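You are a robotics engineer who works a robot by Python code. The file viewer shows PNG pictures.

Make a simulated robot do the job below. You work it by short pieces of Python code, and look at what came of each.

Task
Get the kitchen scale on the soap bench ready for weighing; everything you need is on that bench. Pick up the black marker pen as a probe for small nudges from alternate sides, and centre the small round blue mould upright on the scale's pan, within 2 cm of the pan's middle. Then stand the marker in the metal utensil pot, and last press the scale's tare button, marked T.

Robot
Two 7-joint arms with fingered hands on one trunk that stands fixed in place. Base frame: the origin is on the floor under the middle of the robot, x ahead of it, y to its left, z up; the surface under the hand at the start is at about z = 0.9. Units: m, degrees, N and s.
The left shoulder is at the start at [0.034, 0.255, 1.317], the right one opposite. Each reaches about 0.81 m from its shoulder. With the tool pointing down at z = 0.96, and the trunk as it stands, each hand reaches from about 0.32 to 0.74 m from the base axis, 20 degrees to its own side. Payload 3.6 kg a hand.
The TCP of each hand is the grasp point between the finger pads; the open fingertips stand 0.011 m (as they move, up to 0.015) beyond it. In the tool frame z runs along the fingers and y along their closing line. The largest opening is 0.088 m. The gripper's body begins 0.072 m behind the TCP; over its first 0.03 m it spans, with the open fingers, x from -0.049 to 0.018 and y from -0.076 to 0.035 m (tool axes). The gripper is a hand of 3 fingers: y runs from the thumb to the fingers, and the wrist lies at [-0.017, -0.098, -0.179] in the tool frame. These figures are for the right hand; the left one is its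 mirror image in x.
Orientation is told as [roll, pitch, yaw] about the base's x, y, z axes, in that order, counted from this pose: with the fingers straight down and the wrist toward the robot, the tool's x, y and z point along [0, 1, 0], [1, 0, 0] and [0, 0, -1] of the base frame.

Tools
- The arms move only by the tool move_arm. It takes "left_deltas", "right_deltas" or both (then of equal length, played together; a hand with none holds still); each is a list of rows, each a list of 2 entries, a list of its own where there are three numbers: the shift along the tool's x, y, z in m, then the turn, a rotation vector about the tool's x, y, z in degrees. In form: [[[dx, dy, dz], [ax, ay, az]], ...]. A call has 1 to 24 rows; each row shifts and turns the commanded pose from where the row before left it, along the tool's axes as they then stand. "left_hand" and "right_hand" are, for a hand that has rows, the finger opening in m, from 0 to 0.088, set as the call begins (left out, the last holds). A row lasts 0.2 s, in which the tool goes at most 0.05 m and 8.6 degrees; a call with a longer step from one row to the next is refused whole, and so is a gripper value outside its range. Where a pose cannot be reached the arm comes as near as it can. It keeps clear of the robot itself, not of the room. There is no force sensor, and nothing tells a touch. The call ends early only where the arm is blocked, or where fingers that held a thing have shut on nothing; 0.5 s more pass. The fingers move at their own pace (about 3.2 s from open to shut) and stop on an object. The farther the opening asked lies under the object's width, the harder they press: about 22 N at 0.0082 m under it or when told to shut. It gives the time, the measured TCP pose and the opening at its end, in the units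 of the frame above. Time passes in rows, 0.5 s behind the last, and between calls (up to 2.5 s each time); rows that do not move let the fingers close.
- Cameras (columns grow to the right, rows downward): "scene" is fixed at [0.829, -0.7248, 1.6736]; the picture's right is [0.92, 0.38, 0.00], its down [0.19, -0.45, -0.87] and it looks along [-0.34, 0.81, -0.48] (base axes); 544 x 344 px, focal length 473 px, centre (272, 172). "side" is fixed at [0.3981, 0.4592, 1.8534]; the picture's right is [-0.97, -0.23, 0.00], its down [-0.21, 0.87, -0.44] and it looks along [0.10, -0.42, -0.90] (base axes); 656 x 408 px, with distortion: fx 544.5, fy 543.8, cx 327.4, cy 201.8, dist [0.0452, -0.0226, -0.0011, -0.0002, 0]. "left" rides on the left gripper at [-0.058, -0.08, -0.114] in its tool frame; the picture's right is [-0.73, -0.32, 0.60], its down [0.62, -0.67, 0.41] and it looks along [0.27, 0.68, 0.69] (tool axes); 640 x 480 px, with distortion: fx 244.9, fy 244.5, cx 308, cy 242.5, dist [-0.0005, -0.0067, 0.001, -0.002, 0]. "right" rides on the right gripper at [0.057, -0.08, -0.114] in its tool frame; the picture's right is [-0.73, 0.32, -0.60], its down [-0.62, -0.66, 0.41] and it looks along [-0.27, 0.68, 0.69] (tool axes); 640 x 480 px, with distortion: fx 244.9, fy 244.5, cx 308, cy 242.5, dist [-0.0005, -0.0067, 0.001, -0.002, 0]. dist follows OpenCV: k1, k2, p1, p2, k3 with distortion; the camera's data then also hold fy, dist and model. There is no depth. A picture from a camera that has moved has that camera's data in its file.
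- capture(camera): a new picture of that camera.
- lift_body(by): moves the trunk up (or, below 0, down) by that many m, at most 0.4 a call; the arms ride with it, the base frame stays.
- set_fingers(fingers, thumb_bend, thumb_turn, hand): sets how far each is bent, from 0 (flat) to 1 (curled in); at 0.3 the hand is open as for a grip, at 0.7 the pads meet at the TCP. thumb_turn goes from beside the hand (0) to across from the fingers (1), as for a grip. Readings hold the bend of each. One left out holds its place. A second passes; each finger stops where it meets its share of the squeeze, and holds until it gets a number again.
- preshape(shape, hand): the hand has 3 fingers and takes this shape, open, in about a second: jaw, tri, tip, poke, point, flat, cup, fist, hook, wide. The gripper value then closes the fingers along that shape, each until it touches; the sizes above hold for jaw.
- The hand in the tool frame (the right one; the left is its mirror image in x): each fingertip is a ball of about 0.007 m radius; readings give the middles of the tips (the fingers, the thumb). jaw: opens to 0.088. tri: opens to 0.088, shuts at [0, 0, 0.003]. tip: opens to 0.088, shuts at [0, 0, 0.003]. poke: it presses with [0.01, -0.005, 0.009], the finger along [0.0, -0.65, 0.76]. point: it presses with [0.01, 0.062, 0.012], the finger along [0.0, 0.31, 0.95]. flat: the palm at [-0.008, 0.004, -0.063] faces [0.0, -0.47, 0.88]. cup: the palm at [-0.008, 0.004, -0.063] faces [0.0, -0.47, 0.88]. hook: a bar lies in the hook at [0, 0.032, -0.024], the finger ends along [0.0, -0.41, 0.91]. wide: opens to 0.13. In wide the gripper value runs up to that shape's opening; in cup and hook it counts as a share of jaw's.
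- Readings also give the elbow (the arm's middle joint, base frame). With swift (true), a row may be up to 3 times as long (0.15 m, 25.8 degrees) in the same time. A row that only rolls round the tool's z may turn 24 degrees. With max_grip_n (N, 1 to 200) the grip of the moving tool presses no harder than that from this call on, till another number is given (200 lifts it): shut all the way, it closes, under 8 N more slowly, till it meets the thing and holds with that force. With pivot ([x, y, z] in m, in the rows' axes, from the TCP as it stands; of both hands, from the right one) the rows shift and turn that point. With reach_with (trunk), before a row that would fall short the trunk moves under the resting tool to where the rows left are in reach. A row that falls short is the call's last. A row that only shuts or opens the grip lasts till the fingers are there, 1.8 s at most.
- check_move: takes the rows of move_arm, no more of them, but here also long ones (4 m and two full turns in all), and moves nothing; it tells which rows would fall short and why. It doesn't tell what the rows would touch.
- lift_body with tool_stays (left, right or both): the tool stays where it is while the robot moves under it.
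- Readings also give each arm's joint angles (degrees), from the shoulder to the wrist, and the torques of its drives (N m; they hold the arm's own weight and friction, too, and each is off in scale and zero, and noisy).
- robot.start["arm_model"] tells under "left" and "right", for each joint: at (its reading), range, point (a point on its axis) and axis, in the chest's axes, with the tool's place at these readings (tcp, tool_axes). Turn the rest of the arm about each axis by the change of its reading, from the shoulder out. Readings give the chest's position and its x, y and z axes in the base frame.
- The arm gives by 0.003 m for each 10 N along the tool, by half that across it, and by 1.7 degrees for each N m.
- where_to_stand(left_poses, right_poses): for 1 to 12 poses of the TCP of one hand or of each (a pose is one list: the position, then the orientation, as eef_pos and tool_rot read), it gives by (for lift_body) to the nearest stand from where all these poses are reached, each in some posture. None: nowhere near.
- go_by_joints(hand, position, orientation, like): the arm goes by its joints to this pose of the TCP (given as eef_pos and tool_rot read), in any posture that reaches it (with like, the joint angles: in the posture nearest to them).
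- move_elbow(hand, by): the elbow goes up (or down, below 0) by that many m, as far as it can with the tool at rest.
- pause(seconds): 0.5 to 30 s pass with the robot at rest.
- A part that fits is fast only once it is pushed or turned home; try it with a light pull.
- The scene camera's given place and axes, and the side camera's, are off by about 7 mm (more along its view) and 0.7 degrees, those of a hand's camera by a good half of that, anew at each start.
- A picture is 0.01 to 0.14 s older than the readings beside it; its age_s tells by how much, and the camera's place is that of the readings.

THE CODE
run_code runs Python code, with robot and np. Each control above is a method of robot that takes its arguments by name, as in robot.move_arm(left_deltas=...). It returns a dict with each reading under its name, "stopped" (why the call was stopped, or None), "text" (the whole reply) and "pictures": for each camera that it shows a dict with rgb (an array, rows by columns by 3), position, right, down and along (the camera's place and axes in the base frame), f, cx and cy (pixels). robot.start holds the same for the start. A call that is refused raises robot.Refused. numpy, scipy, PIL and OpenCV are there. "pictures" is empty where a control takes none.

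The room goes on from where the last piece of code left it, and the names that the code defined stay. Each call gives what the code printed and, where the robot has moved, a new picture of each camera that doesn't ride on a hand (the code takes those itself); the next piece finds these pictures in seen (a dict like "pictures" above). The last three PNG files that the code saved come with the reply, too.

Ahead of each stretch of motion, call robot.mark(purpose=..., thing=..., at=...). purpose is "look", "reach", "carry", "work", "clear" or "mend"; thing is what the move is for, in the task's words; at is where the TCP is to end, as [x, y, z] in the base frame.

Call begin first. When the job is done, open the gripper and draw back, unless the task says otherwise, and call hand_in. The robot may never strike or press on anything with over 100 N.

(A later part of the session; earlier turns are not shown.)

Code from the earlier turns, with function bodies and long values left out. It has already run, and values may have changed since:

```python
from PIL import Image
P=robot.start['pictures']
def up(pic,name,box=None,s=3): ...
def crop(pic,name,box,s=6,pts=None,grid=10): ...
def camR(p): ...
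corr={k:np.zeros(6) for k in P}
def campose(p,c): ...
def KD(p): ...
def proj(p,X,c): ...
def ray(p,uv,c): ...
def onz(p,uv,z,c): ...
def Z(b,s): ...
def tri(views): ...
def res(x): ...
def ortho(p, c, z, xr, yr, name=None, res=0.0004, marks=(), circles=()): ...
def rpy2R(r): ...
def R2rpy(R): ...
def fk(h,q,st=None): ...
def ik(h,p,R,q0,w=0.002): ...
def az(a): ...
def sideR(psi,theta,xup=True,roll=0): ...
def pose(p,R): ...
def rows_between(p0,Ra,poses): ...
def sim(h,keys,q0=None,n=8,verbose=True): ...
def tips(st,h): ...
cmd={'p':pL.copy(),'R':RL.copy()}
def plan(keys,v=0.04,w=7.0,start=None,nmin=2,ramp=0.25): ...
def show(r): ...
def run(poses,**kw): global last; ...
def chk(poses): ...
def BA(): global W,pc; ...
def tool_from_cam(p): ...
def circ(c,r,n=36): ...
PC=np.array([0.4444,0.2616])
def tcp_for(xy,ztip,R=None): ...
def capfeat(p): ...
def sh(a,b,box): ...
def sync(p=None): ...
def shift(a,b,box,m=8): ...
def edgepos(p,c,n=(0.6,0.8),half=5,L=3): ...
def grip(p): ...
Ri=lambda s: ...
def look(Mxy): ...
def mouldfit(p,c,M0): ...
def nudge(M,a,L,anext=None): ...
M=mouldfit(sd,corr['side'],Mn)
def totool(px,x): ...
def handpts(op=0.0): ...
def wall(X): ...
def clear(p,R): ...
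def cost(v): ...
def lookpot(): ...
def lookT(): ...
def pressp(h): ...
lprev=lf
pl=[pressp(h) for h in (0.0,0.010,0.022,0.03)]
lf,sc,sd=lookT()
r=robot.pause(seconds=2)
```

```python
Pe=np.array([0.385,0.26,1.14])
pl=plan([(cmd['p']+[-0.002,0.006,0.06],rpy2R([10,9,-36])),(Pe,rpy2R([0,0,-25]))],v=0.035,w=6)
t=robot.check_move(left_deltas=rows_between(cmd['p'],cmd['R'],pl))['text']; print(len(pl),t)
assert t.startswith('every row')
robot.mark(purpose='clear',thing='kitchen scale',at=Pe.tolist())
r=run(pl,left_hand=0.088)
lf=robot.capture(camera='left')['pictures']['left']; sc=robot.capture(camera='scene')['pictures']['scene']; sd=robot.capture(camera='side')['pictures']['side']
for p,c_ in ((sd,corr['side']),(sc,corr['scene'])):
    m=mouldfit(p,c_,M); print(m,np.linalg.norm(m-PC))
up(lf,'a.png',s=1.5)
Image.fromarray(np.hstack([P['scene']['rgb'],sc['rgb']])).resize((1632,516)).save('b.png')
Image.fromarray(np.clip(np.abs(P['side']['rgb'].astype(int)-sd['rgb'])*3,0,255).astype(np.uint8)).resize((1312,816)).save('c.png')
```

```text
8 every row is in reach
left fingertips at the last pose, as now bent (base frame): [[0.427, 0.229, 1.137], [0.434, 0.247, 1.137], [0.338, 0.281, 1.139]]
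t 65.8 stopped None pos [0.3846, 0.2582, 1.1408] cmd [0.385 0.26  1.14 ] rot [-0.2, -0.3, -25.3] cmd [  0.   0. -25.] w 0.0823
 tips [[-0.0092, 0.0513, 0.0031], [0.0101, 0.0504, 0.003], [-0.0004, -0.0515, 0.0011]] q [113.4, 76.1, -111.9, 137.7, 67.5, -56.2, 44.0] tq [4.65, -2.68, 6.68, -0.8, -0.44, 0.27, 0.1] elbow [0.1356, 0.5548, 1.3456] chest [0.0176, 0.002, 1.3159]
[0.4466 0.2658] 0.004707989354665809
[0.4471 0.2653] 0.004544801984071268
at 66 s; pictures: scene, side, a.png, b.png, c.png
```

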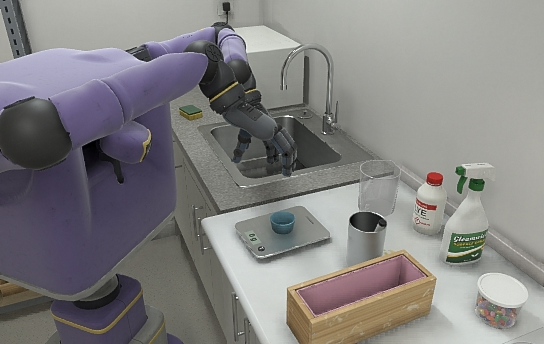

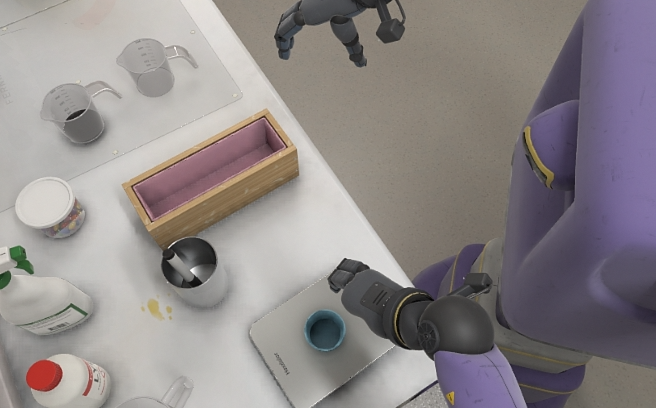

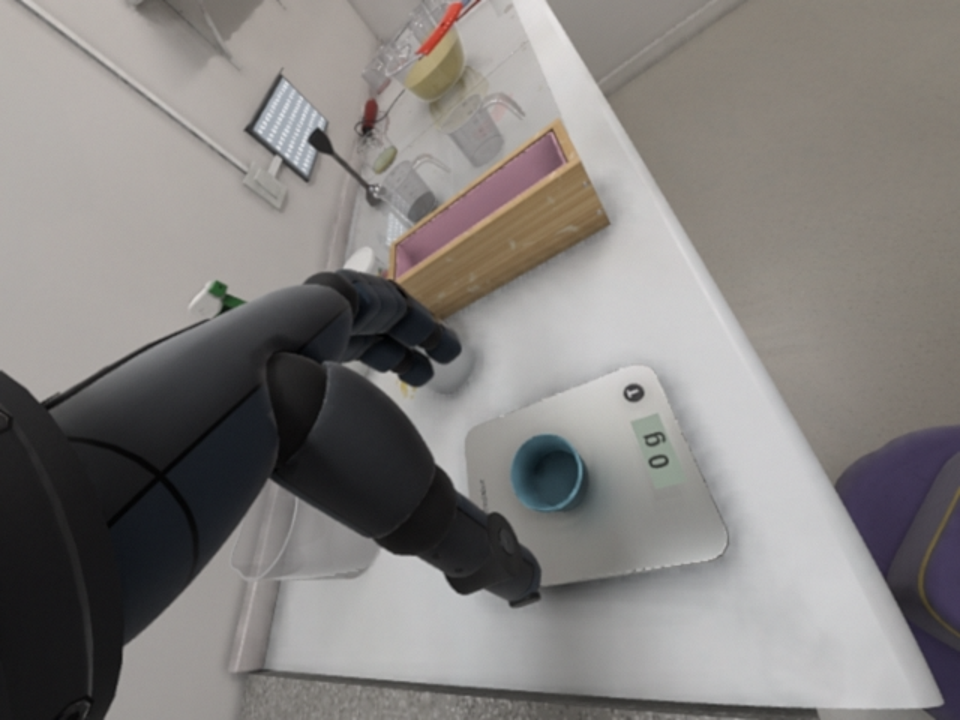

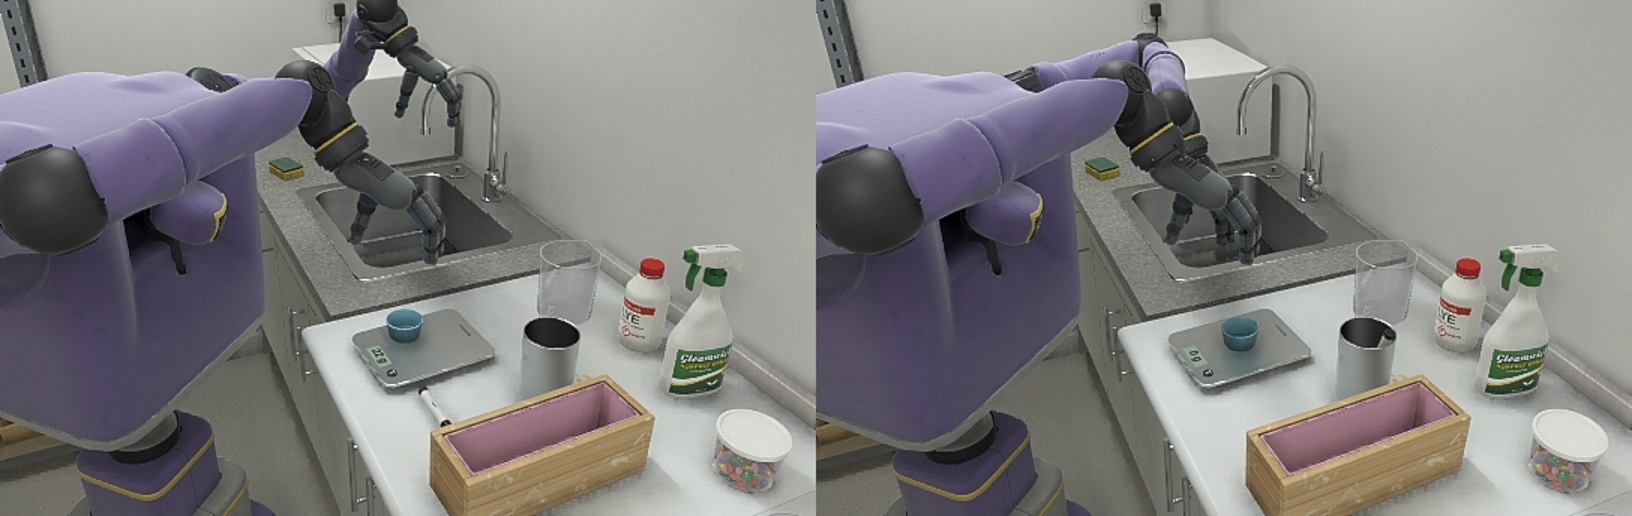

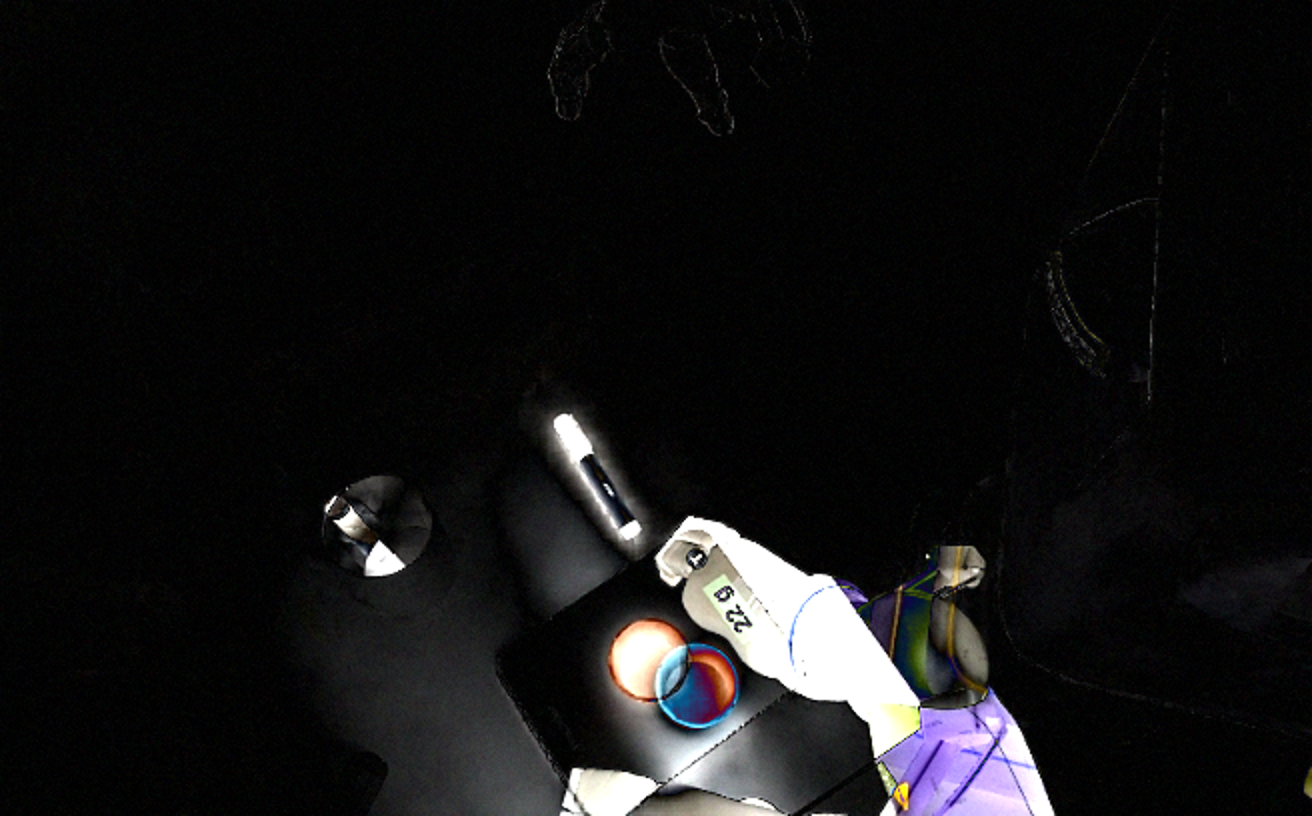

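Request:
hand_in()

```text
Handed in.
```

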